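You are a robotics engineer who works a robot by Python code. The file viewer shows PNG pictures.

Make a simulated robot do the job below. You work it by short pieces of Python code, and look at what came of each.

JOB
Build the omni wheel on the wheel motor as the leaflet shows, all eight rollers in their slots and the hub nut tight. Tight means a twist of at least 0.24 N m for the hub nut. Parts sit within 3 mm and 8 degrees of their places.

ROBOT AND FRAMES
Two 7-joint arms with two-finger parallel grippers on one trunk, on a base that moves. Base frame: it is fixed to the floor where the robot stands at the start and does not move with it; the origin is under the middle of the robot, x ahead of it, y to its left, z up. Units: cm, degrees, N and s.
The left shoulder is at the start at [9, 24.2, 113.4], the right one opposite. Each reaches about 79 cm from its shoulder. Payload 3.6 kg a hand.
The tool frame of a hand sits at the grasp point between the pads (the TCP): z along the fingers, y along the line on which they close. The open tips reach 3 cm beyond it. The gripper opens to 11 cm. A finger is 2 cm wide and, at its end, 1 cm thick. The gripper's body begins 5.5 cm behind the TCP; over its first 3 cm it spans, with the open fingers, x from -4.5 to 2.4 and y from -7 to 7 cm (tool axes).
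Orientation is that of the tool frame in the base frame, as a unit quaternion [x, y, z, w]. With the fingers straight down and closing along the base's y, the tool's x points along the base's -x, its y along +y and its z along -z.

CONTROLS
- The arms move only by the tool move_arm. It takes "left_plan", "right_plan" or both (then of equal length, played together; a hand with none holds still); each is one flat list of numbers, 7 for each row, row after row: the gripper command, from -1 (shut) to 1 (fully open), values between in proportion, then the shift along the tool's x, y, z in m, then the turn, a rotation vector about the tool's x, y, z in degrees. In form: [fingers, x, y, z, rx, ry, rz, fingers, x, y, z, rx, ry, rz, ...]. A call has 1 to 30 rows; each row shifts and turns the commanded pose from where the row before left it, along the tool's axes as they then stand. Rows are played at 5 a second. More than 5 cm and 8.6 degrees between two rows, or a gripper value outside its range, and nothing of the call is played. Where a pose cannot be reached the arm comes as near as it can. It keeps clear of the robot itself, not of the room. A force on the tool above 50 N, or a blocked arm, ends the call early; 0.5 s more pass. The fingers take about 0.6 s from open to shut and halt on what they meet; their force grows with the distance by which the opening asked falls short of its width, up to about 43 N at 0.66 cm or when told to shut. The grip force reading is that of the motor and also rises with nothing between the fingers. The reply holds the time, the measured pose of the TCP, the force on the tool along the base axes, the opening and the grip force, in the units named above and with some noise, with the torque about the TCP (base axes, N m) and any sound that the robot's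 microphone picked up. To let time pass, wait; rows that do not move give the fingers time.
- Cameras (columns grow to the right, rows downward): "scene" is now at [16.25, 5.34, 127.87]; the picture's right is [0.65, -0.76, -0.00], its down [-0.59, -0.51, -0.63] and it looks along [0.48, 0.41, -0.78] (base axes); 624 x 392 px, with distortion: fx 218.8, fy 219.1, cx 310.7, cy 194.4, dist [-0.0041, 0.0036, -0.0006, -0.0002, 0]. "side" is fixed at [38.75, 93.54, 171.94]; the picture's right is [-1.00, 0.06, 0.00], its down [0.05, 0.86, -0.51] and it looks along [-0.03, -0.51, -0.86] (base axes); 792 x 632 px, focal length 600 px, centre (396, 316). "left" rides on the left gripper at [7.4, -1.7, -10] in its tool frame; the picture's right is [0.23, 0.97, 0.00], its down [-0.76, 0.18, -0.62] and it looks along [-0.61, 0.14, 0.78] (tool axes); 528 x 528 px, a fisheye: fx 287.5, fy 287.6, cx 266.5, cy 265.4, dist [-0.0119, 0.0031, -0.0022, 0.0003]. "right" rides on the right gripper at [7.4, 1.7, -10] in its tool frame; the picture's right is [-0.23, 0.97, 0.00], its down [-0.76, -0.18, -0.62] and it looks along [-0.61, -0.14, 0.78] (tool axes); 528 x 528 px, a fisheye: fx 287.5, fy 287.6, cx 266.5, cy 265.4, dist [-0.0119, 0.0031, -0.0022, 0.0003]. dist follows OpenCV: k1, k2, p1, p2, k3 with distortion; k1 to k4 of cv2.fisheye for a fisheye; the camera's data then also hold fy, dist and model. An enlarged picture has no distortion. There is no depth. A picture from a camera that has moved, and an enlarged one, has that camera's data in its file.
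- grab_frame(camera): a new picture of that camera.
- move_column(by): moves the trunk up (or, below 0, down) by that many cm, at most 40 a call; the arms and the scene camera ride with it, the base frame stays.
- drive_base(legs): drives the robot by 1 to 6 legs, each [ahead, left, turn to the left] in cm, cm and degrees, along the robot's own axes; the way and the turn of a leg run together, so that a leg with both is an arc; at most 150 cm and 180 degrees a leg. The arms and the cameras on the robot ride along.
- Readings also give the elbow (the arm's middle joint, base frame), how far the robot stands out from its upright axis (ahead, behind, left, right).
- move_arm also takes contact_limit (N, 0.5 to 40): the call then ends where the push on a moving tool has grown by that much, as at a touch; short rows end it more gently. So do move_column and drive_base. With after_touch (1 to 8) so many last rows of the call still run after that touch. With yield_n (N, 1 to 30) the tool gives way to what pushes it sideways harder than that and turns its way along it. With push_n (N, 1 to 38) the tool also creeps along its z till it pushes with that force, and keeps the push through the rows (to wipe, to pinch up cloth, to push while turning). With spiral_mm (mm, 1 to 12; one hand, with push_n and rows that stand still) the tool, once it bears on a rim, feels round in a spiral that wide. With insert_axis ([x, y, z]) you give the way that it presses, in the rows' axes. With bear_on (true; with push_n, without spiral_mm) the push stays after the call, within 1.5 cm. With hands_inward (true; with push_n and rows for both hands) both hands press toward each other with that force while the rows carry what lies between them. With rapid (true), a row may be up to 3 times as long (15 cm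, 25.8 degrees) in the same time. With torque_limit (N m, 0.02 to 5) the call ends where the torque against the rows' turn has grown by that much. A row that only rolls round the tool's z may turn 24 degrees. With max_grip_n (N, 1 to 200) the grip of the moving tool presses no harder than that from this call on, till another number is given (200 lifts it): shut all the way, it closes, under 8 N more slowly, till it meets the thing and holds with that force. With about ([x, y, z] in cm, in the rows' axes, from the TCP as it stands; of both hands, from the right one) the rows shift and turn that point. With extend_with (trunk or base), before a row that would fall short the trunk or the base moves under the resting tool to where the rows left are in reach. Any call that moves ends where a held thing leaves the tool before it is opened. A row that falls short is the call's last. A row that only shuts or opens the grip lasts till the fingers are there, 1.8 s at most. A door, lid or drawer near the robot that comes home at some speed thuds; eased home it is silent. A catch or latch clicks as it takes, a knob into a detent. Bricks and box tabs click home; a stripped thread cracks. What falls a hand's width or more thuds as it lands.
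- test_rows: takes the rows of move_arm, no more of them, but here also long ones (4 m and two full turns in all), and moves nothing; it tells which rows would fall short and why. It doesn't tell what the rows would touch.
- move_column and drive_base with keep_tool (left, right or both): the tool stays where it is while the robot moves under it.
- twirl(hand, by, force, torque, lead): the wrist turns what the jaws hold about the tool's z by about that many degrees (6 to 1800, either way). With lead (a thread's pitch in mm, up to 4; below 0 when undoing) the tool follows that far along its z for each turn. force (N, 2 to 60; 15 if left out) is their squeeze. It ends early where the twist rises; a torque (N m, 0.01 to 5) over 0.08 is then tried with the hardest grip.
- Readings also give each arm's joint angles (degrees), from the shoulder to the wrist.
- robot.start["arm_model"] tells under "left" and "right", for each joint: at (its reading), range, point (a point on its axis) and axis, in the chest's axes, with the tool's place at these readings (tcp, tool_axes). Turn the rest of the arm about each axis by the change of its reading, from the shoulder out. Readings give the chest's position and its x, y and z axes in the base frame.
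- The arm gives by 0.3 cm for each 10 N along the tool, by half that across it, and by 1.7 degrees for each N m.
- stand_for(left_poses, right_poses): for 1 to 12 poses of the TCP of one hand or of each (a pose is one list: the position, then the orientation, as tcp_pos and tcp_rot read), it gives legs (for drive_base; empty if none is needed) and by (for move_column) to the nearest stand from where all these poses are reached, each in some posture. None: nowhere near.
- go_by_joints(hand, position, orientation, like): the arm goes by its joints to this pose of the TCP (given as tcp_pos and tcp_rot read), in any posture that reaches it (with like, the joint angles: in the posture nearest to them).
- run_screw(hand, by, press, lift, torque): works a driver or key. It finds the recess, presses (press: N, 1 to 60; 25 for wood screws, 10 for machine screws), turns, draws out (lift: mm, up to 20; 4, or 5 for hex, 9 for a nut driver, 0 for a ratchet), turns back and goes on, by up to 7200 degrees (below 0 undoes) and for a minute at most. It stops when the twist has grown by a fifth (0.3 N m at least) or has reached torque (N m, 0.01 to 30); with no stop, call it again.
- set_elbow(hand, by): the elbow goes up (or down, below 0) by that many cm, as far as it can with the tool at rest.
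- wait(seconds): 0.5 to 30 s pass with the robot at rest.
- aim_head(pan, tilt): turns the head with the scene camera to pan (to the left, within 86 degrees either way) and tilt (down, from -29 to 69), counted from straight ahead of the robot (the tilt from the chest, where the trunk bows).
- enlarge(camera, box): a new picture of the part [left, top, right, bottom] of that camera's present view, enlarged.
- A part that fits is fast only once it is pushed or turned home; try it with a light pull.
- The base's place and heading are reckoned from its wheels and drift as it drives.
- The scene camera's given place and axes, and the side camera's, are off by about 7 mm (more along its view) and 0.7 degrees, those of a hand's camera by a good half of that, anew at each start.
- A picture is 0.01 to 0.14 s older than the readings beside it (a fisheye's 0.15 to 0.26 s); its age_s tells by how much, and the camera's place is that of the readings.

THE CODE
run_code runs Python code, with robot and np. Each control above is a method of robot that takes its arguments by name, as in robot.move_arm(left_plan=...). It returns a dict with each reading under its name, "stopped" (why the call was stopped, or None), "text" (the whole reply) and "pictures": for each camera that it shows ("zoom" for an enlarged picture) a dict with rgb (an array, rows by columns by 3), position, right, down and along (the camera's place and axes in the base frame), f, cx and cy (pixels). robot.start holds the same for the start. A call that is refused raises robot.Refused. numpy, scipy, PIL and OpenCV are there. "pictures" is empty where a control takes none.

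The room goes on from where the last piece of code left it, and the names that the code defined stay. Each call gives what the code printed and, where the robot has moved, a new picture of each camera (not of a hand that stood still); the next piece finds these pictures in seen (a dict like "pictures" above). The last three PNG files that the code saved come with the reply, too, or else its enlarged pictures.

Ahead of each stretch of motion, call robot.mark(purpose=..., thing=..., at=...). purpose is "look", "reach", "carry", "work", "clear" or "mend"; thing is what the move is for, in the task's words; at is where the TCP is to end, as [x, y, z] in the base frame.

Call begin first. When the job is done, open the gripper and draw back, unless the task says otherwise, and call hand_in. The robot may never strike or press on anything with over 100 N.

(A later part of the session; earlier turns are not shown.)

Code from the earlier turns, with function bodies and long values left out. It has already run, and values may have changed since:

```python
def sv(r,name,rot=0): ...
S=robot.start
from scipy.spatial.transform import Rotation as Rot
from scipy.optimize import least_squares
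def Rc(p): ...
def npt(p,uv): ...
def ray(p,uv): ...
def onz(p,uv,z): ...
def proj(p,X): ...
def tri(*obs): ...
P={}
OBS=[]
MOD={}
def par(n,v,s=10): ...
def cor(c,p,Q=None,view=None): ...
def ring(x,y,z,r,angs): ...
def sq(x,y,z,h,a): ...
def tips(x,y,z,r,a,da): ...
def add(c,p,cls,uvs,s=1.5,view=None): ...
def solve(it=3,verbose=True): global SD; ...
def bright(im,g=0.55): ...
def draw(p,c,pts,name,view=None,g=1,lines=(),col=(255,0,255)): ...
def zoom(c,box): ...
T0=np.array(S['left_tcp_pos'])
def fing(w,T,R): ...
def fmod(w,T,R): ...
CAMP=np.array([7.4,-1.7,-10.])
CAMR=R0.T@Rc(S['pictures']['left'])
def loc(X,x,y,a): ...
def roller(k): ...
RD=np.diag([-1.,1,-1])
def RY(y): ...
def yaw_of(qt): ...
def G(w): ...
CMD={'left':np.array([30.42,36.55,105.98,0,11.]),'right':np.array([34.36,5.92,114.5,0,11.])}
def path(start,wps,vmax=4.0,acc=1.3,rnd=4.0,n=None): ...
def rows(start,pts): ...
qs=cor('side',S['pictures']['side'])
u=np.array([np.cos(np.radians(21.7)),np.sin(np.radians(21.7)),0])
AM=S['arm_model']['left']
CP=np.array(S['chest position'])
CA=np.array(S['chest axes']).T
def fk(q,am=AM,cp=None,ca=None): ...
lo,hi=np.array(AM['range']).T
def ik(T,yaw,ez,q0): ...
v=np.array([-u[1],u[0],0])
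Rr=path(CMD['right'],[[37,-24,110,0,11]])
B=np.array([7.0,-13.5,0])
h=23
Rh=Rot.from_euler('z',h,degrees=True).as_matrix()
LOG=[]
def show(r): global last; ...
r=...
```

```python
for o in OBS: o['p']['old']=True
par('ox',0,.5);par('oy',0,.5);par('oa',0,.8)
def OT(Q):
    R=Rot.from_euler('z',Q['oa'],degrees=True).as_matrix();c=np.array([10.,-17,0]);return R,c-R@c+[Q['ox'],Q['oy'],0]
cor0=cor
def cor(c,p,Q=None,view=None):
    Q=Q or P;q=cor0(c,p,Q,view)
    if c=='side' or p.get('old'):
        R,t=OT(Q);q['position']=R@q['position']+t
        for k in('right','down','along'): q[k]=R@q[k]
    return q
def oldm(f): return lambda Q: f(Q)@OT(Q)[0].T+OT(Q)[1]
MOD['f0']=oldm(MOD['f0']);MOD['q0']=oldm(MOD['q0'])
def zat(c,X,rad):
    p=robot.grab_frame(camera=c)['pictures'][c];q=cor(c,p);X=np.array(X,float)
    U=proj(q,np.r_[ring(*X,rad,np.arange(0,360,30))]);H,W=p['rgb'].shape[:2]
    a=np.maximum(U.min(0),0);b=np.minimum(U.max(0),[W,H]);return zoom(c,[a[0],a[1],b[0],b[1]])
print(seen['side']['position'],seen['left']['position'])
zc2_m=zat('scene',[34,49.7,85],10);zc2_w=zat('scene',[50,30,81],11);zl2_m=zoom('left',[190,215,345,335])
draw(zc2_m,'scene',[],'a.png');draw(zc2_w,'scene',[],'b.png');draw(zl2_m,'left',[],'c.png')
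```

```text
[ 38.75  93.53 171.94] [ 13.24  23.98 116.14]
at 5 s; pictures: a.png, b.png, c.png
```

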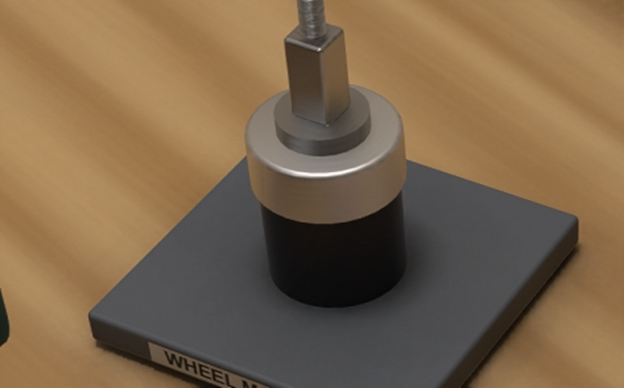

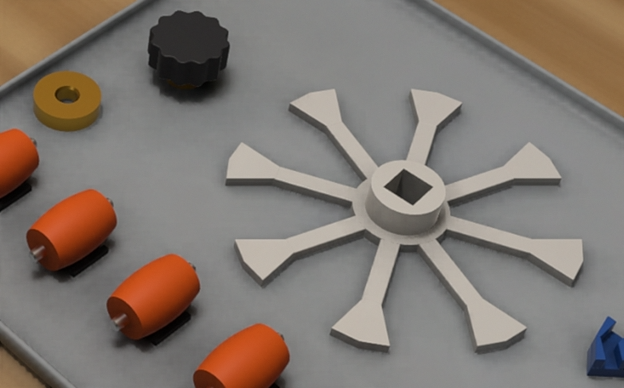

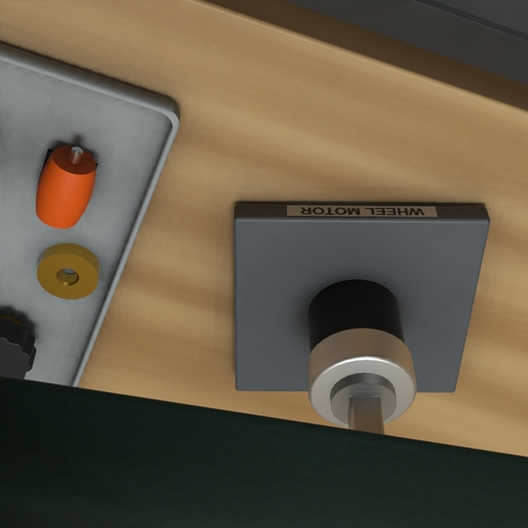

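```python
def sethand(p,T):
    R=Rc(p)@CAMR.T;p['position']=np.array(T,float)+R@CAMP;return p
def vw(name,st,sr):
    for i in range(3): par(f'{name}_t{i}',0,st); par(f'{name}_r{i}',0,sr)
T0n=np.array([30.38,36.56,106.03])
vw('vs0',0.1,0.03);vw('vs1',0.1,0.03);vw('vl1',0.04,0.04)
for o in OBS:
    if o['c']=='left': sethand(o['p'],T0)
    if o['c']=='scene': o['view']='vs0'
sethand(zl2_m,[18.8,28.95,106.03])
add('scene',zc2_m,'mbase',[(89,316),(579,219)],2.5,'vs1')
add('scene',zc2_m,'htop',[(285,39),(321,51),(344,27)],2.5,'vs1');add('scene',zc2_m,'hbot',[(293,115),(328,125),(351,101)],2.5,'vs1')
add('scene',zc2_w,'whole',[(404,168),(434,186),(413,206),(383,187)],1.5,'vs1')
add('scene',zc2_w,'wtip',[(289,103),(334,89),(411,90),(462,102),(529,141),(561,178),(582,239),(573,279),(526,327),(476,348),(390,346),(331,328),(261,281),(235,240),(226,178),(243,141)],1.5,'vs1')
add('scene',zc2_w,'washer',[(67,94)],1.5,'vs1');add('scene',zc2_w,'nut',[(188,37)],2,'vs1')
add('left',zl2_m,'mbase',[(235,220),(490,221),(456,392),(236,390)],2.5,'vl1');add('left',zl2_m,'washer',[(68,276)],1.5,'vl1')
solve()
CP=np.array(last['chest position']);CA=np.array(last['chest axes']).T
q0=np.array(last['left_joint angles'])
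for ez in (100,104,108):
    q1=ik(np.array([P['bx'],P['by'],90]),21.7,ez,np.array([80,10,-80,60,110,-100,60.]))[0];print(ez,q1)
    for t in np.linspace(0,1,9):
        p,R,pts=fk(q0+(q1-q0)*t);print('  ',p.round(1),R[:,2].round(2),pts[3].round(0))
CMD['left']=np.array([18.8,28.95,106.03,29.43,11])
L=path(CMD['left'],[[55,15.5,97,23,9.8],[P['bx'],P['by'],87,21.7,9.6]],rnd=10);print(robot.test_rows(left_plan=rows(CMD['left'],L))['text'])
```

```text
side/bhole:1.1 right/bhole:1.1 scene/bhole:1.3 side/btip:1.6 scene/btip:2.5 right/btip:2.8 side/whole:0.9 side/wtip:0.8 left/whole:0.9 left/wtip:1.4 scene/whole:0.7 scene/wtip:0.6 right/wtip:0.9 side/washer:0.3 side/nut:1.2 left/washer:0.1 left/nut:0.9 scene/washer:0.7 scene/nut:0.4 right/washer:0.2 right/nut:1.2 side/mbase:0.8 side/stud:0.7 left/mbase:1.2 left/stud:0.1 scene/mbase:2.6 scene/stud:0.5 left/f0:0.2 left/f0:0.3 scene/f0:1.4 scene/q0:0.3 side/q0:0.4 left/stud:0.4 side/htop:0.7 side/hbot:1.1 left/htop:0.5 left/hbot:1.2 scene/hbot:1.5 scene/htop:1.2 side/bbot:1.4 scene/mbase:0.9 scene/htop:0.6 scene/hbot:1.0 scene/whole:0.6 scene/wtip:0.8 scene/washer:0.3 scene/nut:0.6 left/mbase:0.9 left/washer:1.0
side_t0=-0.00±0.20; side_r0=0.10±0.12; side_t1=-0.24±0.19; side_r1=0.35±0.13; side_t2=0.61±0.53; side_r2=-0.31±0.13; scene_t0=0.36±0.18; scene_r0=-0.76±0.13; scene_t1=0.24±0.17; scene_r1=0.21±0.15; scene_t2=0.20±0.23; scene_r2=0.36±0.12; left_t0=-0.11±0.05; left_r0=0.09±0.13; left_t1=0.08±0.06; left_r1=-0.15±0.17; left_t2=0.73±0.10; left_r2=-0.10±0.10; right_t0=0.22±0.23; right_r0=-0.13±0.21; right_t1=0.39±0.22; right_r1=-0.10±0.23; right_t2=-0.33±0.16; right_r2=-0.00±0.16; wx=52.79±0.24; wy=26.83±0.14; wa=24.75±0.18; wh=0.72±0.01; wzh=82.33±0.20; wr=7.26±0.05; wda=9.06±0.07; wzt=80.97±0.20; bx=61.11±0.30; by=12.87±0.18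; ba=21.28±0.20; bh=0.71±0.01; bzh=81.69±0.21; br=7.24±0.05; bda=9.07±0.08; bzt=81.64±0.21; mx=34.44±0.15; my=49.39±0.19; ma=41.97±0.23; mh=5.89±0.04; mz=81.36±0.20; sx=34.43±0.15; sy=49.40±0.18; sz=91.95±0.14; ax=42.27±0.18; ay=37.52±0.14; az=81.31±0.20; nx=47.95±0.22; ny=37.52±0.16; nz=82.88±0.20; fw=0.99±0.01; fz=3.00±0.05; fx=0.01±0.05; fo=0.03±0.03; qx=0.55±0.02; qy=7.08±0.13; qz=-4.84±0.13; ha=42.06±1.07; hh=0.65±0.01; hzt=90.23±0.15; hzb=87.56±0.16; tz=80.63±0.22; ox=0.03±0.15; oy=-0.18±0.12; oa=-0.37±0.11
100 [  70.  -11.  -31.   58.   85. -150.   90.]
   [ 18.7  28.9 106. ] [-0.  0. -1.] [-10.  29. 130.]
   [ 22.5  34.4 105.4] [ 0.16 -0.01 -0.99] [ -9.  33. 122.]
   [ 26.6  38.9 103. ] [ 0.27 -0.03 -0.96] [ -6.  36. 114.]
   [31.6 41.5 99.3] [ 0.33 -0.07 -0.94] [ -1.  37. 107.]
   [37.8 41.3 94.9] [ 0.33 -0.12 -0.94] [  6.  37. 101.]
   [44.8 37.9 91. ] [ 0.27 -0.16 -0.95] [14. 34. 98.]
   [51.6 31.5 88.6] [ 0.18 -0.17 -0.97] [22. 29. 96.]
   [57.3 22.8 88.1] [ 0.08 -0.13 -0.99] [29. 22. 97.]
   [61.  12.8 89.7] [-0.01 -0.01 -1.  ] [ 34.  15. 100.]
104 [  81.   -0.  -59.   58.  102. -130.   88.]
   [ 18.7  28.9 106. ] [-0.  0. -1.] [-10.  29. 130.]
   [ 22.   33.7 104.8] [ 0.16 -0.07 -0.98] [-10.  33. 122.]
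   [ 26.   37.3 101.8] [ 0.26 -0.14 -0.96] [ -7.  36. 115.]
   [31.2 38.8 97.8] [ 0.3  -0.21 -0.93] [ -2.  38. 109.]
   [37.6 37.7 93.6] [ 0.28 -0.27 -0.92] [  5.  37. 104.]
   [44.7 34.  90.3] [ 0.22 -0.3  -0.93] [ 13.  36. 101.]
   [51.4 28.2 88.5] [ 0.13 -0.27 -0.95] [ 21.  32. 100.]
   [57.  21.  88.4] [ 0.04 -0.17 -0.98] [ 28.  27. 101.]
   [61.  13.5 89.9] [-0.    0.01 -1.  ] [ 33.  20. 104.]
108 [  90.    3.  -78.   58.  113. -115.   83.]
   [ 18.7  28.9 106. ] [-0.  0. -1.] [-10.  29. 130.]
   [ 22.   33.1 104.4] [ 0.17 -0.11 -0.98] [-10.  33. 122.]
   [ 26.1  36.  101.1] [ 0.27 -0.22 -0.94] [ -7.  36. 115.]
   [31.6 36.6 96.9] [ 0.3  -0.32 -0.9 ] [ -2.  38. 109.]
   [38.3 34.6 93. ] [ 0.27 -0.4  -0.88] [  5.  38. 105.]
   [45.2 30.4 90. ] [ 0.19 -0.42 -0.89] [ 13.  36. 103.]
   [51.6 24.6 88.5] [ 0.09 -0.37 -0.92] [ 21.  33. 103.]
   [56.9 18.4 88.4] [ 0.01 -0.23 -0.97] [ 28.  28. 105.]
   [61.  12.6 89.9] [-0.01 -0.   -1.  ] [ 34.  22. 108.]
left hand would fall short: row 10, 11, 12, 13, 14, 15, 16 (row 10: joint 1, 2 at its end (1 is at the shoulder); short by 2.1 cm and 0.0 degrees; another posture of the arm reaches the last pose; with extend_with the robot looks for a place from which the rows are in reach)
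at 5 s; pictures: scene, side
```

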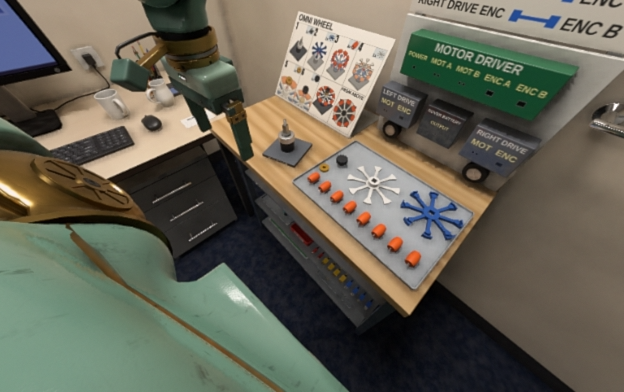

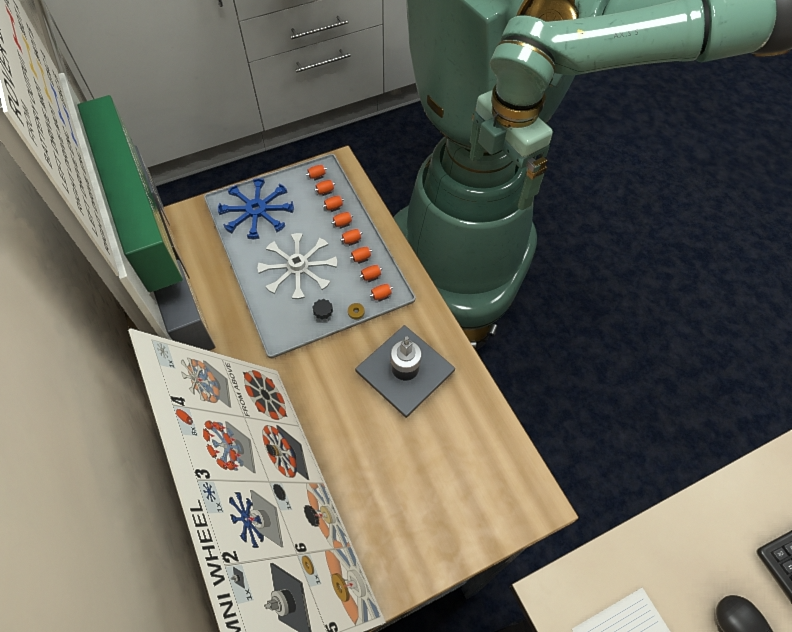

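```python
tgt=np.array([P['bx'],P['by'],94.]);q1=ik(tgt,21.3,112,np.array([90,5,-80,60,110,-100,80.]))[0];print(q1)
tr=np.array([fk(q0+(q1-q0)*t)[0] for t in np.linspace(0,1,9)]);print(tr.round(1))
def QY(y): return [float(x) for x in Rot.from_matrix(RY(y)).as_quat()]
assert tr[:,2].min()>91 and tr[:,1].max()<39
robot.mark(purpose='reach',thing='blue wheel plate',at=[round(P['bx'],1),round(P['by'],1),83.8])
r=show(robot.go_by_joints(hand='left',position=[float(x) for x in tgt],orientation=QY(21.3),like=[float(x) for x in q1]));print(r['text'])
CMD['left']=np.r_[tgt,21.3,11]
```

```text
[  98.    4.  -85.   59.  122. -113.   84.]
[[ 18.7  28.9 106. ]
 [ 21.9  32.7 104.5]
 [ 26.1  35.2 101.5]
 [ 31.8  35.4  97.9]
 [ 38.7  33.2  94.6]
 [ 45.7  28.9  92.4]
 [ 51.9  23.3  91.5]
 [ 57.   17.7  92. ]
 [ 61.1  12.7  93.8]]
t 8.7 stop: None | pos [61.12, 12.94, 94.02] yaw 21.09 tilt [0.11 0.02] F [0.6, -0.3, -0.4] T [0.01, -0.01, 0.0] w 11.0 gf 0.0 q [97.6, 4.1, -84.3, 59.2, 121.4, -113.5, 83.8] 
t: 8.7
left_tcp_pos: [61.12, 12.94, 94.02]
left_tcp_rot: [-0.183, 0.983, 0.0, 0.001]
left_contact_force: [0.6, -0.3, -0.4]
left_torque: [0.01, -0.01, 0.0]
left_gripper_width: 11.0
left_finger_force: 0.0
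left_joint angles: [97.6, 4.1, -84.3, 59.2, 121.4, -113.5, 83.8]
left_elbow: [33.79, 22.81, 111.88]
right_tcp_pos: [54.16, -20.43, 109.98]
right_tcp_rot: [-0.254, 0.967, 0.0, -0.001]
right_contact_force: [-0.3, 0.1, 0.8]
right_torque: [0.01, -0.02, 0.01]
right_gripper_width: 11.01
right_finger_force: 0.1
right_joint angles: [136.2, 59.1, -96.9, 127.1, -102.9, 120.8, -152.5]
right_elbow: [55.86, -48.69, 123.83]
trunk travel left (down, up): [-25.1, 51.2]
robot x, y, heading: [10.25, -17.69, 29.4]
stands out: [64.7, 30.9, 30.4, 55.9]
chest position: [16.36, -14.24, 113.81]
chest axes: [[0.8548, 0.481, -0.1947], [-0.4904, 0.8715, 0.0001], [0.1697, 0.0954, 0.9809]]
head pan, tilt: [40.8, 50.8]
at 9 s; pictures: scene, left, side
```

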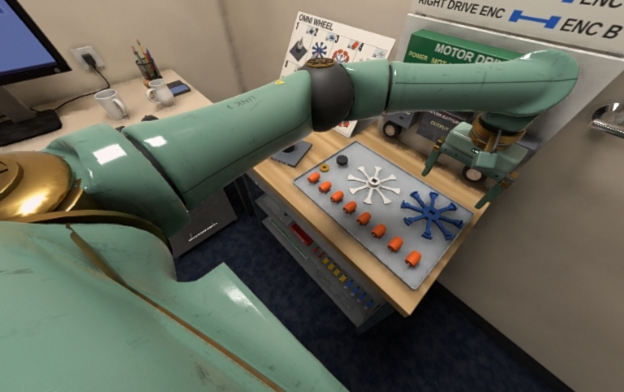

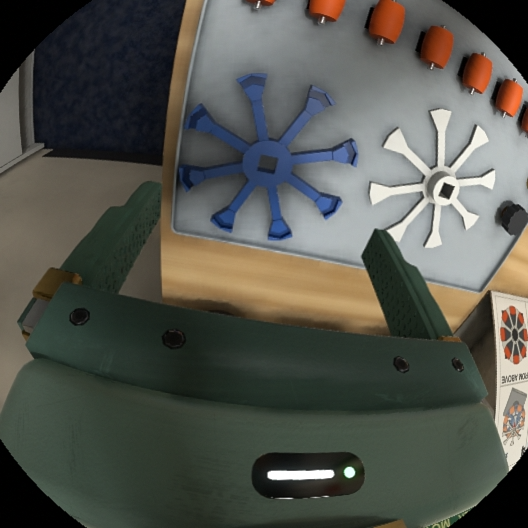

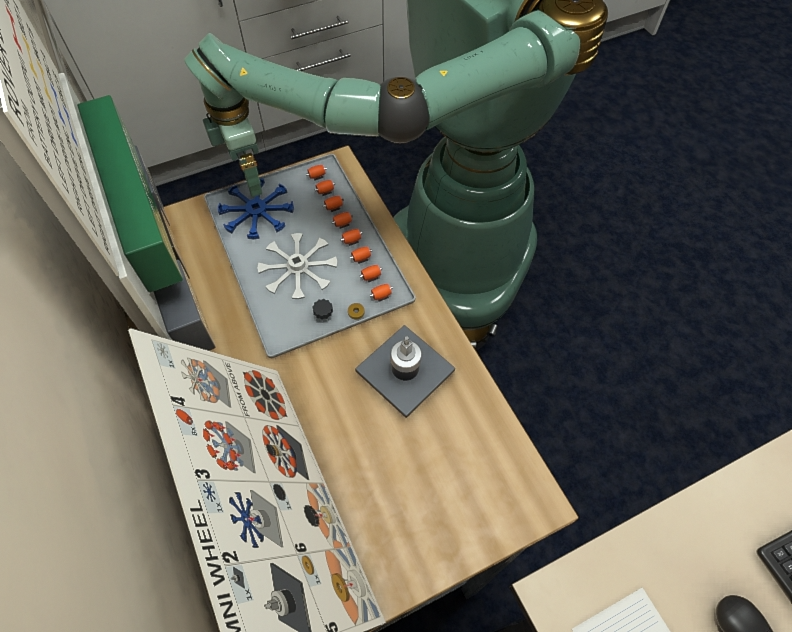

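```python
zl3_b=zoom('left',[170,60,365,255]);zl3_w=zoom('left',[360,100,510,255]);zs3_f=zoom('side',[200,120,300,200])
def handpose(p):
    R=Rc(p)@CAMR.T;M=R@RD.T;return p['position']-R@CAMP,np.degrees(np.arctan2(M[1,0],M[0,0])),np.degrees(R[:2,2])
print(handpose(zl3_b),handpose(zl3_w),handpose(seen['left']))
draw(zl3_b,'left',[],'a.png',g=.8);draw(zl3_w,'left',[],'b.png');draw(zs3_f,'side',[],'c.png',g=.7)
print(proj(cor('left',zl3_b),np.r_[MOD['bhole'](P),MOD['btip'](P)]).round(0).tolist())
```

```text
(array([61.188, 12.983, 94.082]), np.float64(21.311341941841025), array([0.12 , 0.002])) (array([61.188, 12.983, 94.082]), np.float64(21.311341941841025), array([0.12 , 0.002])) (array([61.188, 12.983, 94.082]), np.float64(21.311341941841025), array([0.12 , 0.002]))
[[279.0, 346.0], [288.0, 307.0], [249.0, 298.0], [241.0, 337.0], [265.0, 491.0], [388.0, 448.0], [465.0, 321.0], [431.0, 151.0], [264.0, 63.0], [98.0, 153.0], [64.0, 323.0], [141.0, 448.0], [317.0, 484.0], [428.0, 406.0], [469.0, 253.0], [375.0, 96.0], [186.0, 80.0], [67.0, 221.0], [86.0, 382.0], [188.0, 476.0]]
at 9 s; pictures: a.png, b.png, c.png
```

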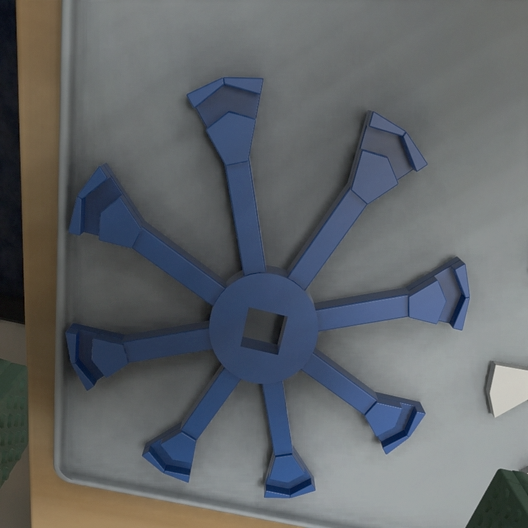

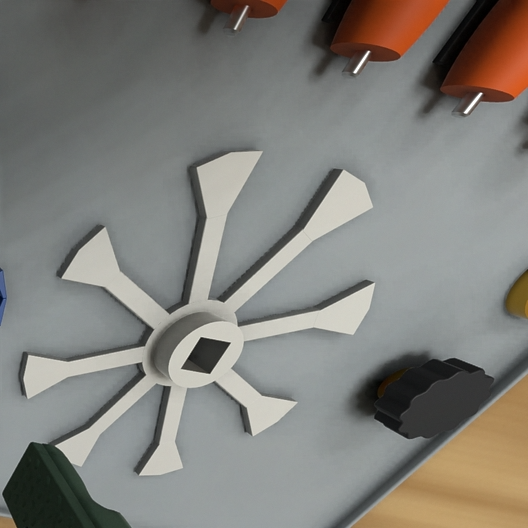

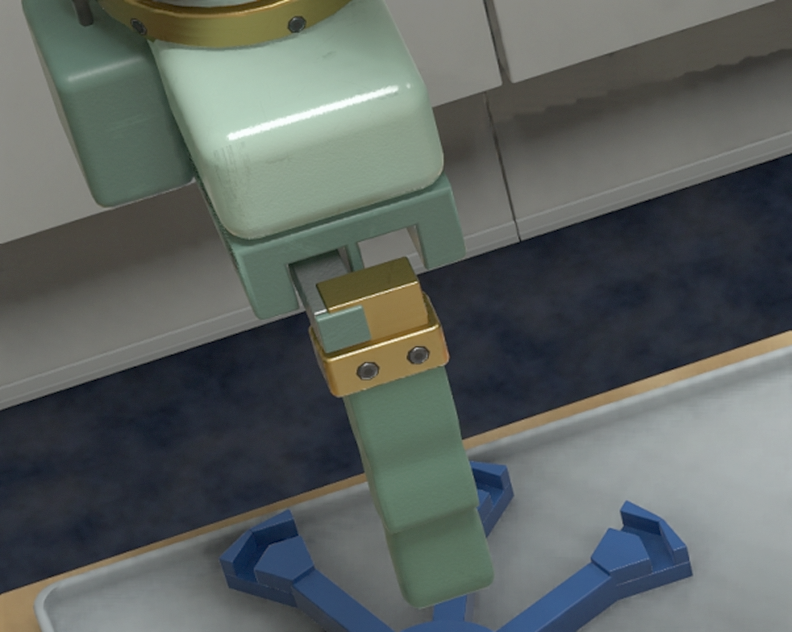

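```python
T3=np.array([61.14,12.93,94.03]);R3=Rc(zl3_b)@CAMR.T
sethand(zl3_b,T3);sethand(zl3_w,T3);vw('vl3',0.04,0.02)
add('left',zl3_b,'bhole',[(279,354),(288,316),(248,307),(241,346)],1.2,'vl3')
add('left',zl3_b,'btip',[(264,497),(387,455),(463,330),(428,164),(264,78),(99,166),(65,332),(142,455),(315,490),(425,413),(466,263),(373,111),(187,95),(68,232),(87,390),(188,482)],1.5,'vl3')
add('left',zl3_w,'whole',[(200,337),(231,343),(211,374),(181,368)],1.2,'vl3')
add('left',zl3_w,'wtip',[(196,167),(263,151),(343,169),(373,207),(375,281),(354,334),(297,402),(252,435),(183,467),(139,475),(82,466),(55,446),(26,398),(28,353),(61,277),(105,225)],1.2,'vl3')
def qmod(T,R,w=11): return lambda Q: T+np.array([[Q['fx']+a*Q['qx'],s*(Q['qy']+(w-11)/2),Q['qz']] for a in(-1,1) for s in(-1,1)])@R.T
MOD['q3']=qmod(T3,R3);add('side',zs3_f,'q3',[(368,371),(418,355)],2.5)
solve(2)
q=cor('left',zl3_b,P,'vl3')
for uu in [(206,129),(229,112),(255,119),(194,108),(226,84),(261,92),(385,156),(397,181),(363,150),(224,164),(248,160),(243,274),(263,271)]:
    print(uu,loc(onz(q,uu,P['bzt']),P['bx'],P['by'],P['ba']))
```

```text
side/bhole:1.1 right/bhole:1.1 scene/bhole:1.3 side/btip:1.7 scene/btip:2.5 right/btip:2.8 side/whole:0.9 side/wtip:0.8 left/whole:1.0 left/wtip:1.4 scene/whole:0.8 scene/wtip:0.6 right/wtip:0.9 side/washer:0.3 side/nut:1.2 left/washer:0.1 left/nut:0.9 scene/washer:0.8 scene/nut:0.4 right/washer:0.3 right/nut:1.2 side/mbase:0.9 side/stud:0.7 left/mbase:1.2 left/stud:0.1 scene/mbase:2.6 scene/stud:0.4 left/f0:0.5 left/f0:0.6 scene/f0:1.4 scene/q0:0.3 side/q0:0.4 left/stud:0.4 side/htop:0.7 side/hbot:1.1 left/htop:0.5 left/hbot:1.3 scene/hbot:1.4 scene/htop:1.3 side/bbot:1.4 scene/mbase:0.9 scene/htop:0.7 scene/hbot:1.0 scene/whole:0.6 scene/wtip:0.7 scene/washer:0.4 scene/nut:0.7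 left/mbase:0.9 left/washer:1.3 left/bhole:0.5 left/btip:0.5 left/whole:0.6 left/wtip:0.9 side/q3:1.2
side_t0=0.14±0.17; side_r0=0.01±0.09; side_t1=-0.27±0.16; side_r1=0.26±0.10; side_t2=0.33±0.21; side_r2=-0.41±0.10; scene_t0=0.49±0.14; scene_r0=-0.76±0.12; scene_t1=0.22±0.14; scene_r1=0.08±0.11; scene_t2=0.16±0.12; scene_r2=0.30±0.08; left_t0=-0.17±0.03; left_r0=0.08±0.09; left_t1=0.08±0.06; left_r1=0.08±0.09; left_t2=0.68±0.08; left_r2=-0.12±0.08; right_t0=0.22±0.19; right_r0=-0.14±0.20; right_t1=0.43±0.21; right_r1=-0.06±0.21; right_t2=-0.31±0.14; right_r2=-0.07±0.14; wx=52.90±0.06; wy=26.99±0.05; wa=24.84±0.10; wh=0.72±0.01; wzh=82.21±0.09; wr=7.27±0.01; wda=9.06±0.06; wzt=80.84±0.09; bx=61.29±0.06; by=12.99±0.05; ba=21.37±0.11; bh=0.72±0.01; bzh=81.54±0.10; br=7.26±0.02; bda=9.07±0.06; bzt=81.49±0.09; mx=34.45±0.09; my=49.59±0.08; ma=42.09±0.19; mh=5.91±0.02; mz=81.26±0.10; sx=34.43±0.08; sy=49.59±0.08; sz=91.90±0.09; ax=42.33±0.08; ay=37.69±0.07; az=81.20±0.10; nx=48.03±0.08; ny=37.70±0.08; nz=82.77±0.11; fw=0.99±0.01; fz=3.00±0.05; fx=0.01±0.05; fo=0.05±0.03; qx=0.55±0.02; qy=7.16±0.11; qz=-4.89±0.12; ha=42.15±1.05; hh=0.65±0.01; hzt=90.17±0.09; hzb=87.49±0.09; tz=80.48±0.10; ox=0.04±0.09; oy=-0.09±0.08; oa=-0.38±0.07
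(206, 129) [ 6.077 -1.686  6.306]
(229, 112) [6.055 2.506 6.554]
(255, 119) [6.067 1.712 6.304]
(194, 108) [ 6.684 -1.678  6.891]
(226, 84) [6.682 2.72  7.215]
(261, 92) [6.734 1.683 6.941]
(385, 156) [ 6.076 -2.42   6.54 ]
(397, 181) [6.053 1.775 6.308]
(363, 150) [ 6.068 -1.704  6.302]
(224, 164) [ 5.047 -1.648  5.309]
(248, 160) [5.007 1.695 5.287]
(243, 274) [ 2.039 -0.407  2.079]
(263, 271) [1.981 0.502 2.044]
at 9 s; pictures: none, as the robot has not moved
```

```python
def go(wps,extra=(),vmax=4.0,acc=1.3,rnd=4.0,n=None,test=True,**kw):
    pts=path(CMD['left'],wps,vmax,acc,rnd,n)
    if len(extra): pts=np.r_[pts,np.array(extra,float)]
    return play(pts,test,**kw)
def play(pts,test=False,**kw):
    pts=np.array(pts,float);pl=rows(CMD['left'],pts)
    if test:
        t=robot.test_rows(left_plan=pl)['text'];assert t.startswith('every row'),t
    r=show(robot.move_arm(left_plan=pl,**kw))
    if r['stopped']: CMD['left']=np.r_[r['left_tcp_pos'],yaw_of(r['left_tcp_rot']),pts[-1][4]]
    else: CMD['left']=pts[-1].copy();print('   cmd',CMD['left'],'err',np.array(r['left_tcp_pos'])-CMD['left'][:3])
    return r
CMD['left']=np.r_[61.13,12.91,94.02,21.3,11]
r=go([[P['bx'],P['by'],88,P['ba'],9.0],[P['bx'],P['by'],83.72,P['ba'],9.0]],vmax=2.5,acc=0.8,rnd=1)
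zl4=zoom('left',[130,110,430,350]);draw(zl4,'left',MOD['bhole'](P),'a.png',g=.7)
zs4=zoom('side',[205,168,305,248]);draw(zs4,'side',MOD['bhole'](P),'b.png',g=.7)
zc4=zat('scene',[P['bx'],P['by'],82],9);draw(zc4,'scene',MOD['bhole'](P),'c.png',g=.7);print(handpose(zl4))
```

```text
t 11.1 stop: None | pos [61.27, 12.91, 83.51] yaw 21.20 tilt [-0.18 -0.27] F [0.3, 0.2, 0.2] T [0.01, -0.04, -0.01] w 9.0 gf 0.1 q [87.0, 1.7, -85.4, 52.7, 108.2, -102.2, 74.8] 
   cmd [61.29  12.994 83.72  21.372  9.   ] err [-0.02  -0.084 -0.21 ]
(array([61.363, 13.132, 83.731]), np.float64(21.44540917315727), array([-0.134, -0.035]))
at 11 s; pictures: scene, left, side, a.png, b.png, c.png
```

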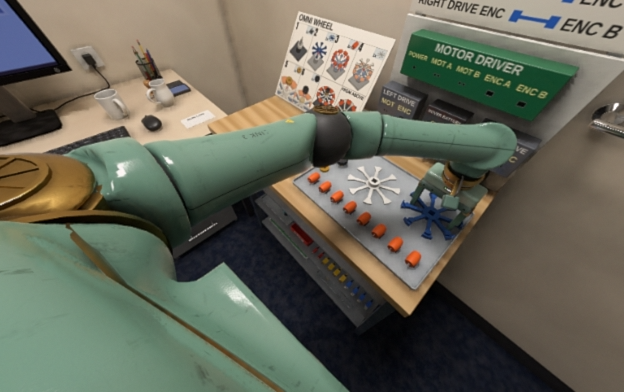

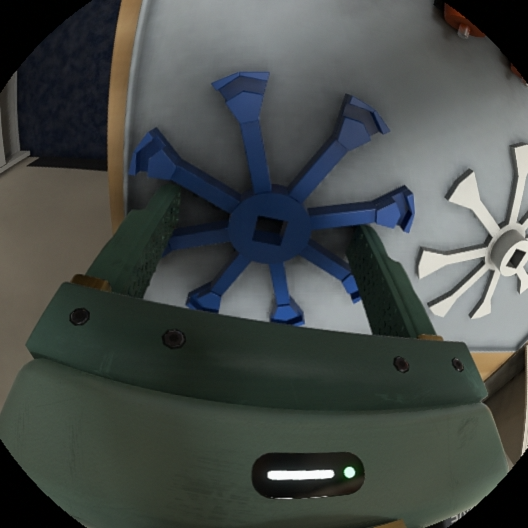

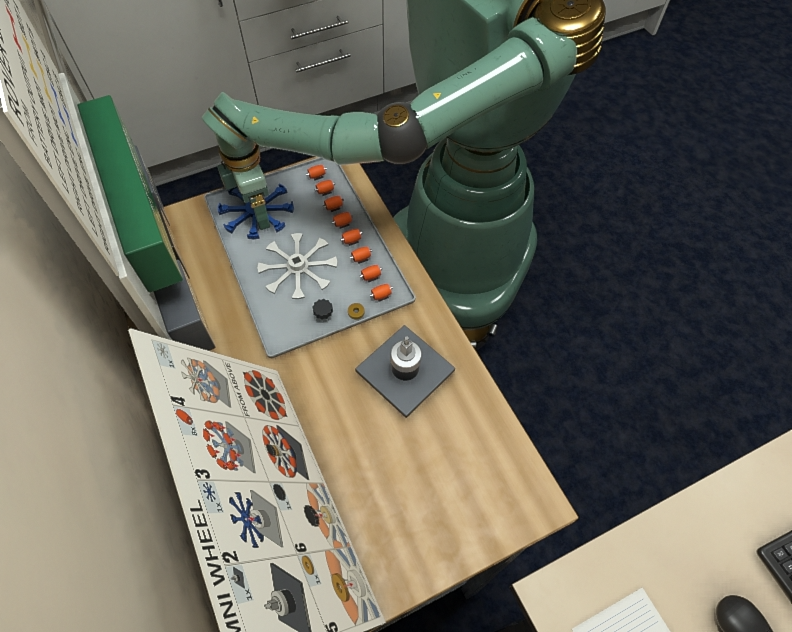

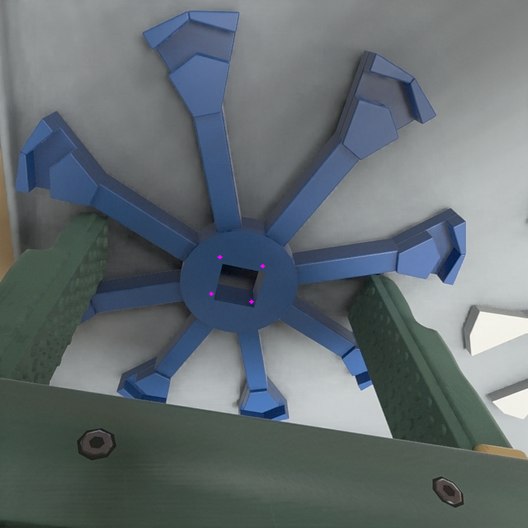

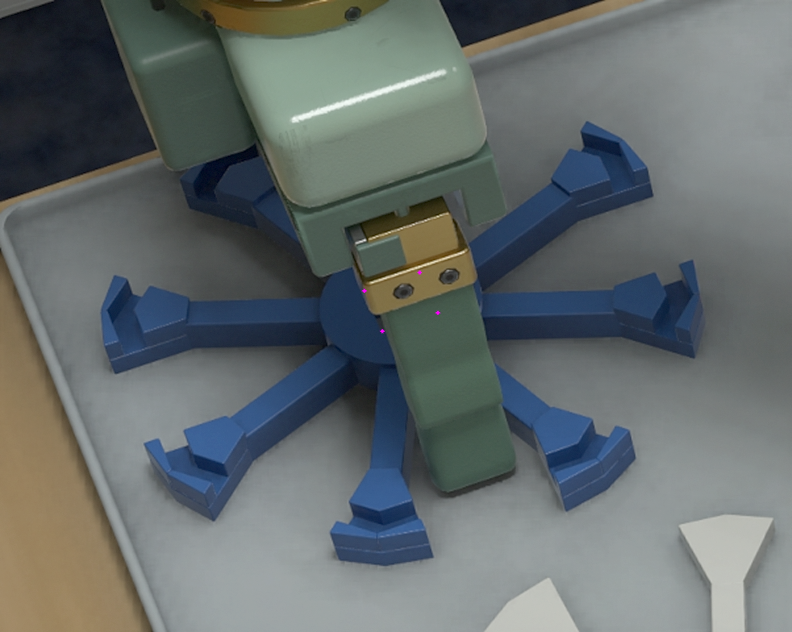

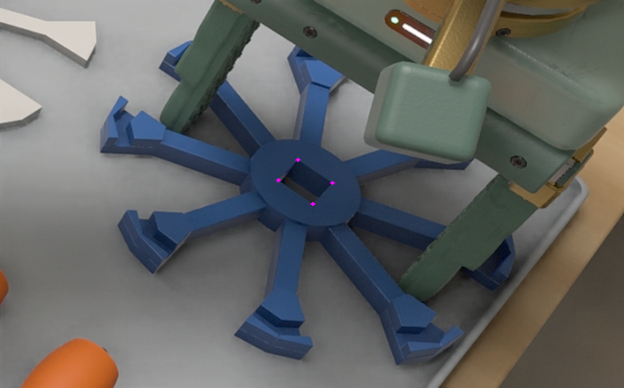

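```python
c=CMD['left'].copy();c[4]=0
r=play([c],max_grip_n=20)
zl5=zoom('left',[130,110,430,350]);draw(zl5,'left',[],'a.png',g=.7)
zl5h=zoom('left',[225,185,315,275]);draw(zl5h,'left',[],'b.png',g=.6)
zs5=zoom('side',[205,168,305,248]);draw(zs5,'side',MOD['btip'](P),'c.png',g=.7);print(handpose(zl5));print(r['text'])
```

```text
t 16.3 stop: None | pos [61.28, 12.89, 83.56] yaw 21.20 tilt [-0.34 -0.06] F [0.1, 0.1, -0.9] T [0.0, 0.06, -0.03] w 6.81 gf 19.5 q [87.0, 1.7, -85.4, 52.7, 108.2, -102.3, 74.9] 
   cmd [61.29  12.994 83.72  21.372  0.   ] err [-0.01  -0.104 -0.16 ]
(array([61.369, 13.116, 83.781]), np.float64(21.41400692567031), array([-0.172,  0.007]))
t: 16.3
left_tcp_pos: [61.28, 12.89, 83.56]
left_tcp_rot: [-0.184, 0.983, 0.0, -0.003]
left_contact_force: [0.1, 0.1, -0.9]
left_mean force: [-0.09, 0.06, -0.65]
left_torque: [0.0, 0.06, -0.03]
left_gripper_width: 6.81
left_finger_force: 19.5
left_joint angles: [87.0, 1.7, -85.4, 52.7, 108.2, -102.3, 74.9]
left_elbow: [33.79, 20.95, 106.1]
right_tcp_pos: [54.17, -20.43, 109.98]
right_tcp_rot: [-0.254, 0.967, 0.0, -0.001]
right_contact_force: [0.2, 0.0, -0.6]
right_mean force: [-0.03, -0.1, 0.02]
right_torque: [0.02, 0.03, -0.02]
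right_gripper_width: 11.01
right_finger_force: 0.0
right_joint angles: [136.2, 59.1, -96.9, 127.1, -102.9, 120.8, -152.5]
right_elbow: [55.56, -48.84, 123.74]
left joints allow a turn about the tool's z of: [250.0, -100.0]
trunk travel left (down, up): [-25.1, 51.2]
robot x, y, heading: [10.25, -17.69, 29.4]
stands out: [64.9, 30.9, 29.9, 55.9]
chest position: [16.45, -14.17, 113.82]
chest axes: [[0.8548, 0.481, -0.1948], [-0.4904, 0.8715, 0.0002], [0.1698, 0.0954, 0.9808]]
head pan, tilt: [40.8, 50.8]
at 17 s; pictures: scene, left, side, a.png, b.png, c.png
```

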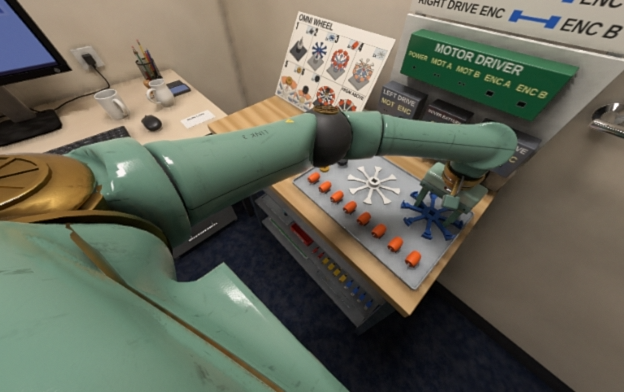

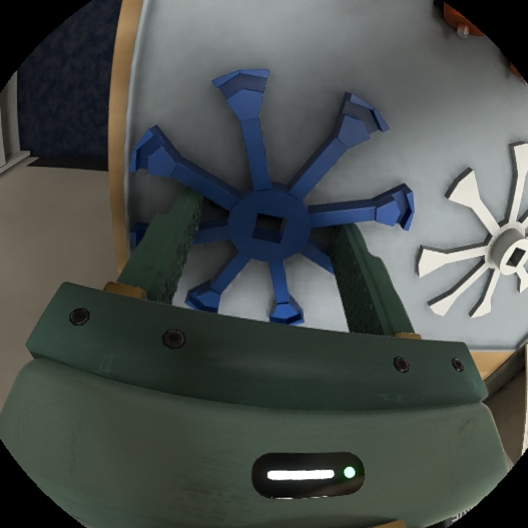

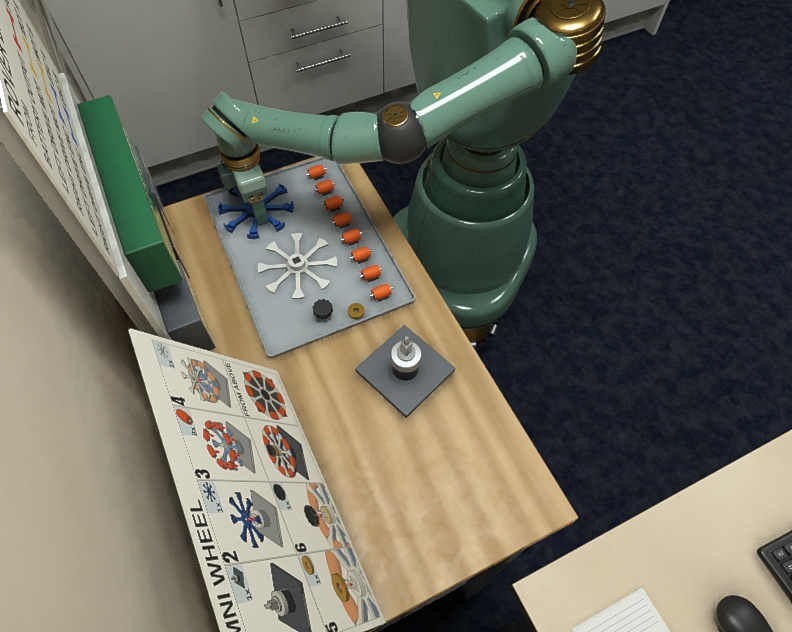

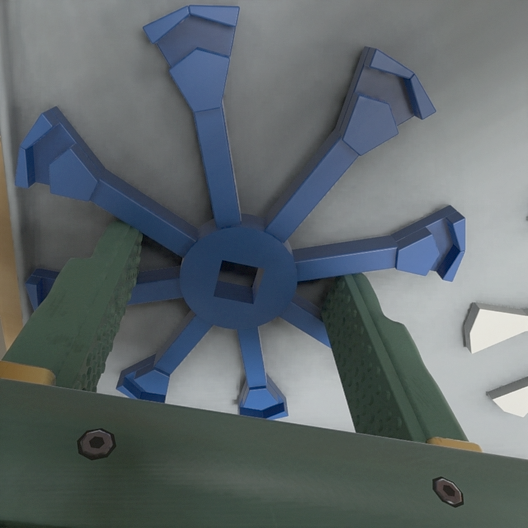

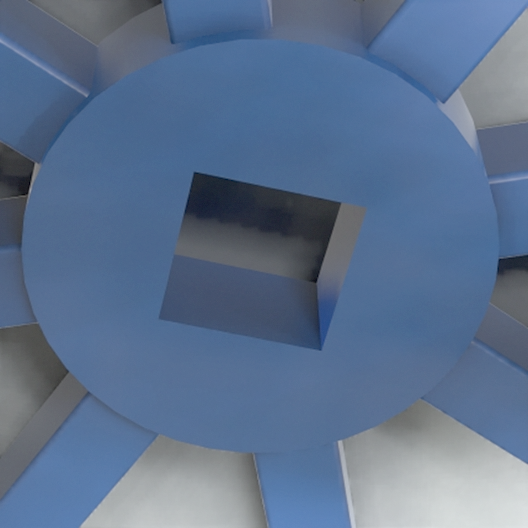

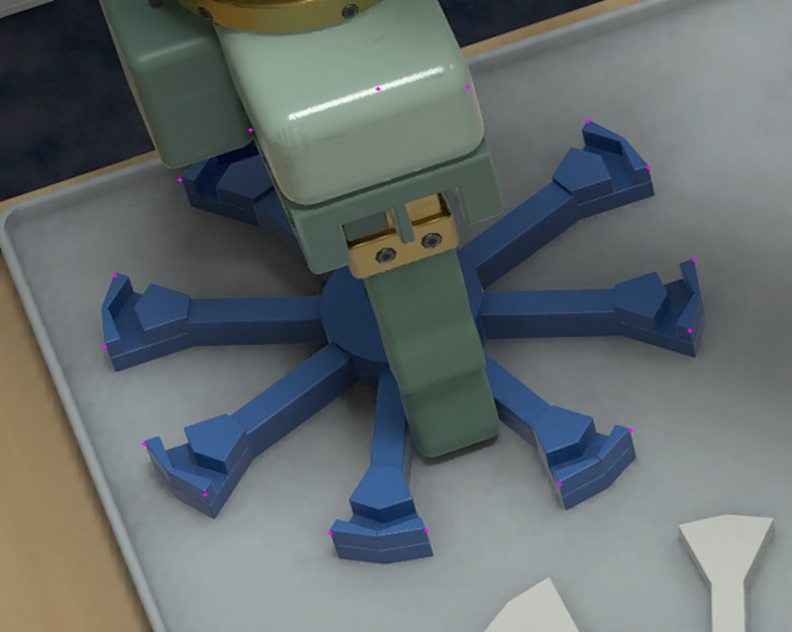

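```python
def toolcam(p):
    q=dict(p);q['position']=CAMP.copy();q['right'],q['down'],q['along']=CAMR.T;q.pop('old',None);return cor('left',q)
def fitpose(obs,x0,sig):
    # obs: (camera, model points in the object's frame, pixels); pose x,y,z,rx,ry,rz of the object in the camera's frame of reference
    x0=np.array(x0,float);x=x0.copy();sig=np.array(sig,float)
    tf=lambda x,M: M@(Rot.from_rotvec(np.radians([x[3],x[4],0]))*Rot.from_euler('z',x[5],degrees=True)).as_matrix().T+x[:3]
    for _ in range(3):
        idx=[np.argmin(((np.array(u,float).reshape(-1,1,2)-proj(q,tf(x,M))[None])**2).sum(2),1) for q,M,u in obs]
        f=lambda x: np.concatenate([(x-x0)/sig]+[(proj(q,tf(x,M[i]))-np.array(u,float).reshape(-1,2)).ravel()/1.2 for (q,M,u),i in zip(obs,idx)])
        s=least_squares(f,x,loss='soft_l1',f_scale=2);x=s.x
    print('  fit',x,'sd',np.sqrt(np.diag(np.linalg.inv(s.jac.T@s.jac))),'rms',np.sqrt((s.fun[6:]**2).mean()).round(2)*1.2);return x
def upcam(p):
    # the hand camera in an upright frame at the TCP (x ahead, y left, z up at yaw 0)
    q=toolcam(p)
    for k in('position','right','down','along'): q[k]=RD@q[k]
    return q
BH=sq(0,0,0,P['bh'],0);BT=tips(0,0,P['bzt']-P['bzh'],P['br'],0,P['bda'])
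x=fitpose([(upcam(zl4),BH,[(221,263),(264,271),(253,307),(213,299)]),(upcam(zl4),BT,[(142,33),(239,12),(376,53),(437,116),(466,224),(459,284),(48,115),(15,188),(288,419),(239,413),(166,402),(118,391)])],[0,0,-2.1,0,0,0],[1,1,1,1,1,2])
print('TCP by picture',np.array([P['bx'],P['by'],P['bzh']])-Rot.from_euler('z',21.3,degrees=True).apply(x[:3]))
xb=fitpose([(upcam(zl5h),BH,[(194,172),(367,208),(321,351),(159,319)]),(upcam(zl5),BT,[(142,28),(240,7),(376,48),(437,111),(466,220),(459,281),(48,110),(15,184),(288,416),(239,410),(166,399),(118,388)])],[0,0,-2.1,0,0,0],[1,1,1,1,1,2])
print('hole bottom',[onz(upcam(zl5h),uu,xb[2]-dz) for uu in[(318,283)] for dz in(0.9,1,1.1)])
QS=np.array([[a*P['qx'],P['qy']-1,-P['qz']] for a in(-1,1)])
fitpose([(cor('side',zs4),QS,[(403,291),(449,276)])],[61.3,13,83.65,0,0,21.3],[.2,.2,.2,.1,.1,.1])
print('motor by pic',fk([87.0,1.7,-85.4,52.7,108.2,-102.3,74.9])[0],fk([97.6,4.1,-84.3,59.2,121.4,-113.5,83.8])[0])
```

```text
fit [ 0.102  0.035 -2.237  1.093  0.903  0.138] sd [0.01  0.012 0.031 0.417 0.411 0.108] rms 2.496
TCP by picture [61.207 12.924 83.778]
  fit [ 0.011  0.009 -2.246  0.921  0.488  0.093] sd [0.01  0.006 0.019 0.352 0.309 0.109] rms 2.892
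hole bottom [array([ 0.608,  0.699, -3.146]), array([ 0.668,  0.719, -3.246]), array([ 0.727,  0.738, -3.346])]
  fit [61.273 12.963 83.676  0.002 -0.001 21.301] sd [0.042 0.133 0.148 0.1   0.1   0.1  ] rms 0.072
motor by pic [61.207 12.89  83.561] [61.046 12.756 93.805]
at 17 s; pictures: none, as the robot has not moved
```

```python
robot.mark(purpose='carry',thing='blue wheel plate',at=[round(P['sx'],1),round(P['sy'],1),90.8])
r=go([[P['bx'],P['by'],92,P['ba'],0],[P['sx']+4,P['sy']-5.5,99,P['ma']-2,0],[P['sx'],P['sy'],99,P['ma'],0],[P['sx'],P['sy'],96.0,P['ma'],0]],vmax=3.5,acc=1.0,rnd=[6,4,(3,2.5)])
zl6=zoom('left',[200,160,340,300]);draw(zl6,'left',[],'a.png',g=.7)
zs6=zoom('side',[345,285,470,385]);draw(zs6,'side',[],'b.png',g=.7)
zc6=zat('scene',[P['sx'],P['sy'],91],10);draw(zc6,'scene',[],'c.png',g=.7);print(handpose(zl6))
```

```text
t 21.5 stop: None | pos [34.54, 49.47, 95.96] yaw 41.84 tilt [-0.4   0.09] F [0.3, -0.3, -1.7] T [-0.03, 0.01, 0.04] w 6.8 gf 19.7 q [96.1, 63.3, -79.6, 77.6, 125.9, -117.4, 65.9] 
   cmd [34.433 49.588 96.    42.086  0.   ] err [ 0.107 -0.118 -0.04 ]
(array([34.595, 49.607, 96.006]), np.float64(42.00338747794874), array([-0.269, -0.105]))
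at 23 s; pictures: scene, left, side, a.png, b.png, c.png
```

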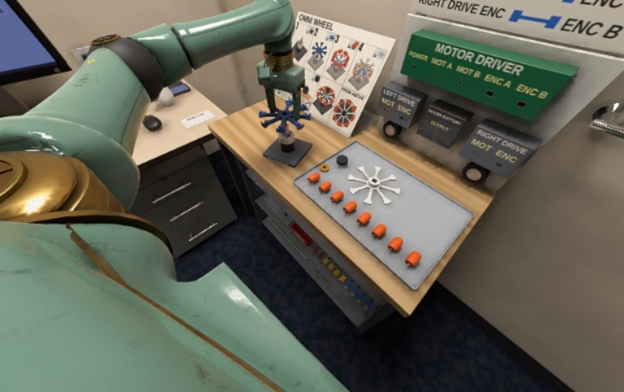

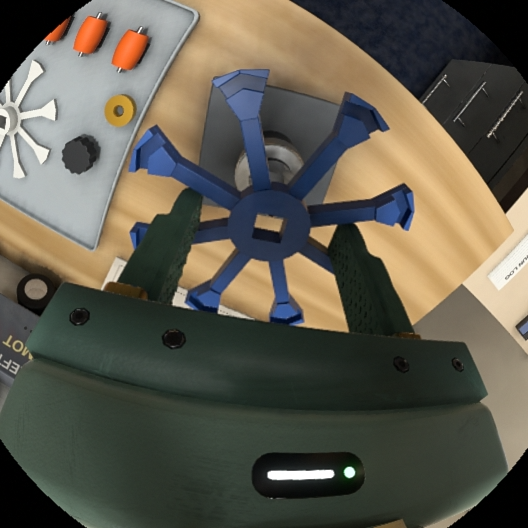

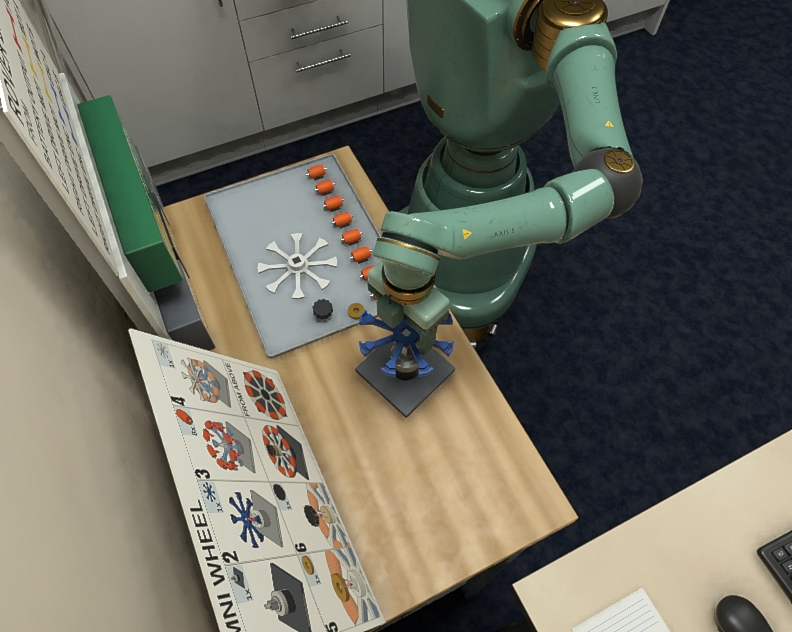

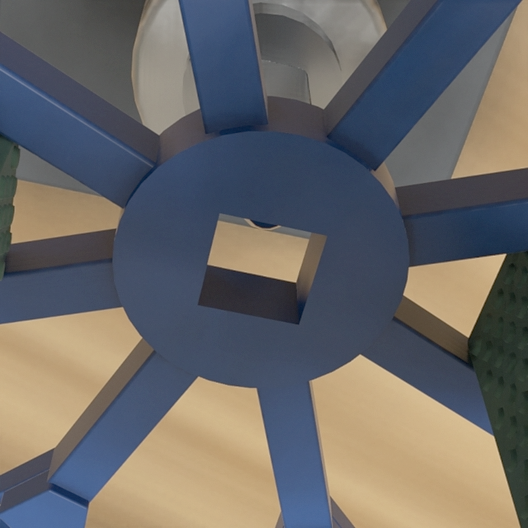

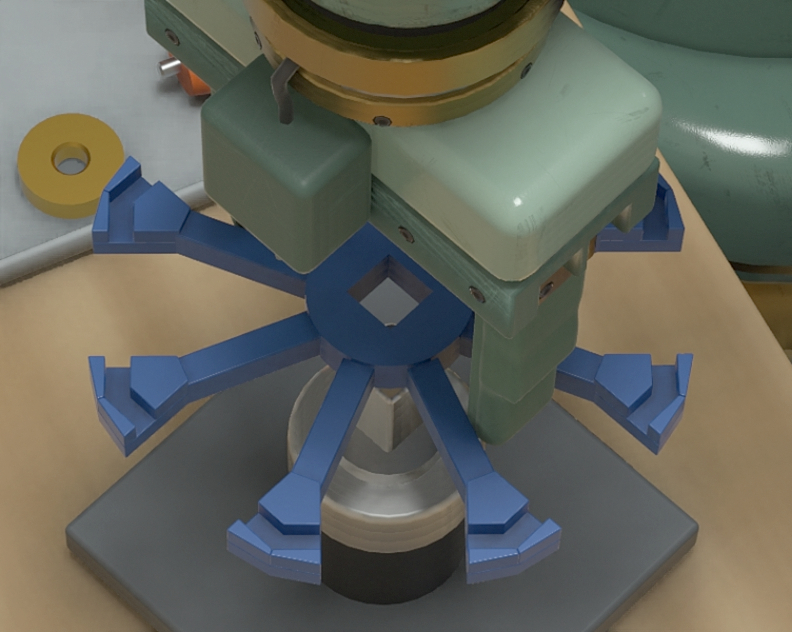

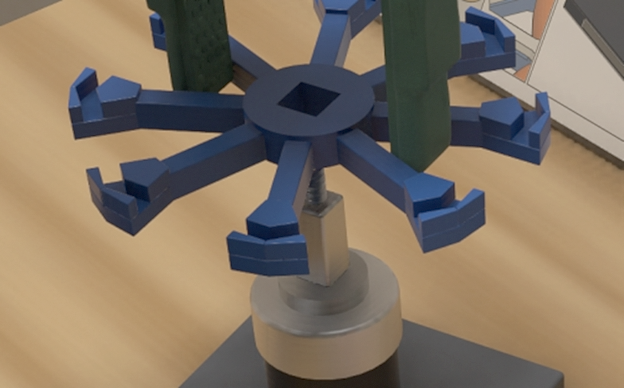

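```python
def shift(q,X,uv):
    # take out a camera's small pose noise by a known point in the same picture
    q=dict(q);pr=proj(q,X);uv=np.array(uv,float).reshape(-1,2);i=np.argmin(((uv[:,None]-pr[None])**2).sum(2),1);d=(uv-pr[i]).mean(0);q['cx']+=d[0];q['cy']+=d[1];print('  shift',d);return q
qs=cor('side',zs6);qc=shift(cor('scene',zc6),np.r_[MOD['htop'](P),MOD['hbot'](P)],[(321,218),(344,196),(327,287),(349,266)])
x=fitpose([(qs,BH,[(388,254),(433,290),(391,327),(346,293)]),(qs,BT,[(132,156),(92,222),(89,357),(124,431),(227,531),(320,562),(469,562),(562,527),(660,426),(692,354),(684,219)]),
  (qc,BH,[(302,82),(341,93),(317,117),(276,104)]),(qc,BT,[(86,68),(68,109),(86,169),(130,209),(227,236),(308,249),(422,225),(485,193),(547,137),(546,92)])],[34.5,49.5,93.7,0,0,42],[1,1,1,1,1,2])
print('shaft',P['sx'],P['sy'])
zl6b=zoom('left',[60,60,370,220]);draw(zl6b,'left',np.r_[MOD['mbase'](P),MOD['washer'](P),MOD['nut'](P)],'a.png',g=.7)
fitpose([(upcam(zl6),BH,[(219,213),(328,235),(299,324),(197,304)])],xb,[1,1,.02,.3,.3,2])
print(onz(upcam(zl6),(309,70),P['hzb']-96))
```

```text
shift [-2.048  1.107]
  fit [34.539 49.409 93.792  0.431  0.225 42.09 ] sd [0.007 0.012 0.011 0.209 0.167 0.076] rms 2.52
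shaft 34.43302142655811 49.58838399524977
  fit [-0.003  0.    -2.24   0.898  0.432  0.314] sd [0.015 0.01  0.02  0.296 0.294 0.511] rms 0.9119999999999999
[-0.615  0.801 -8.509]
at 25 s; pictures: a.png
```

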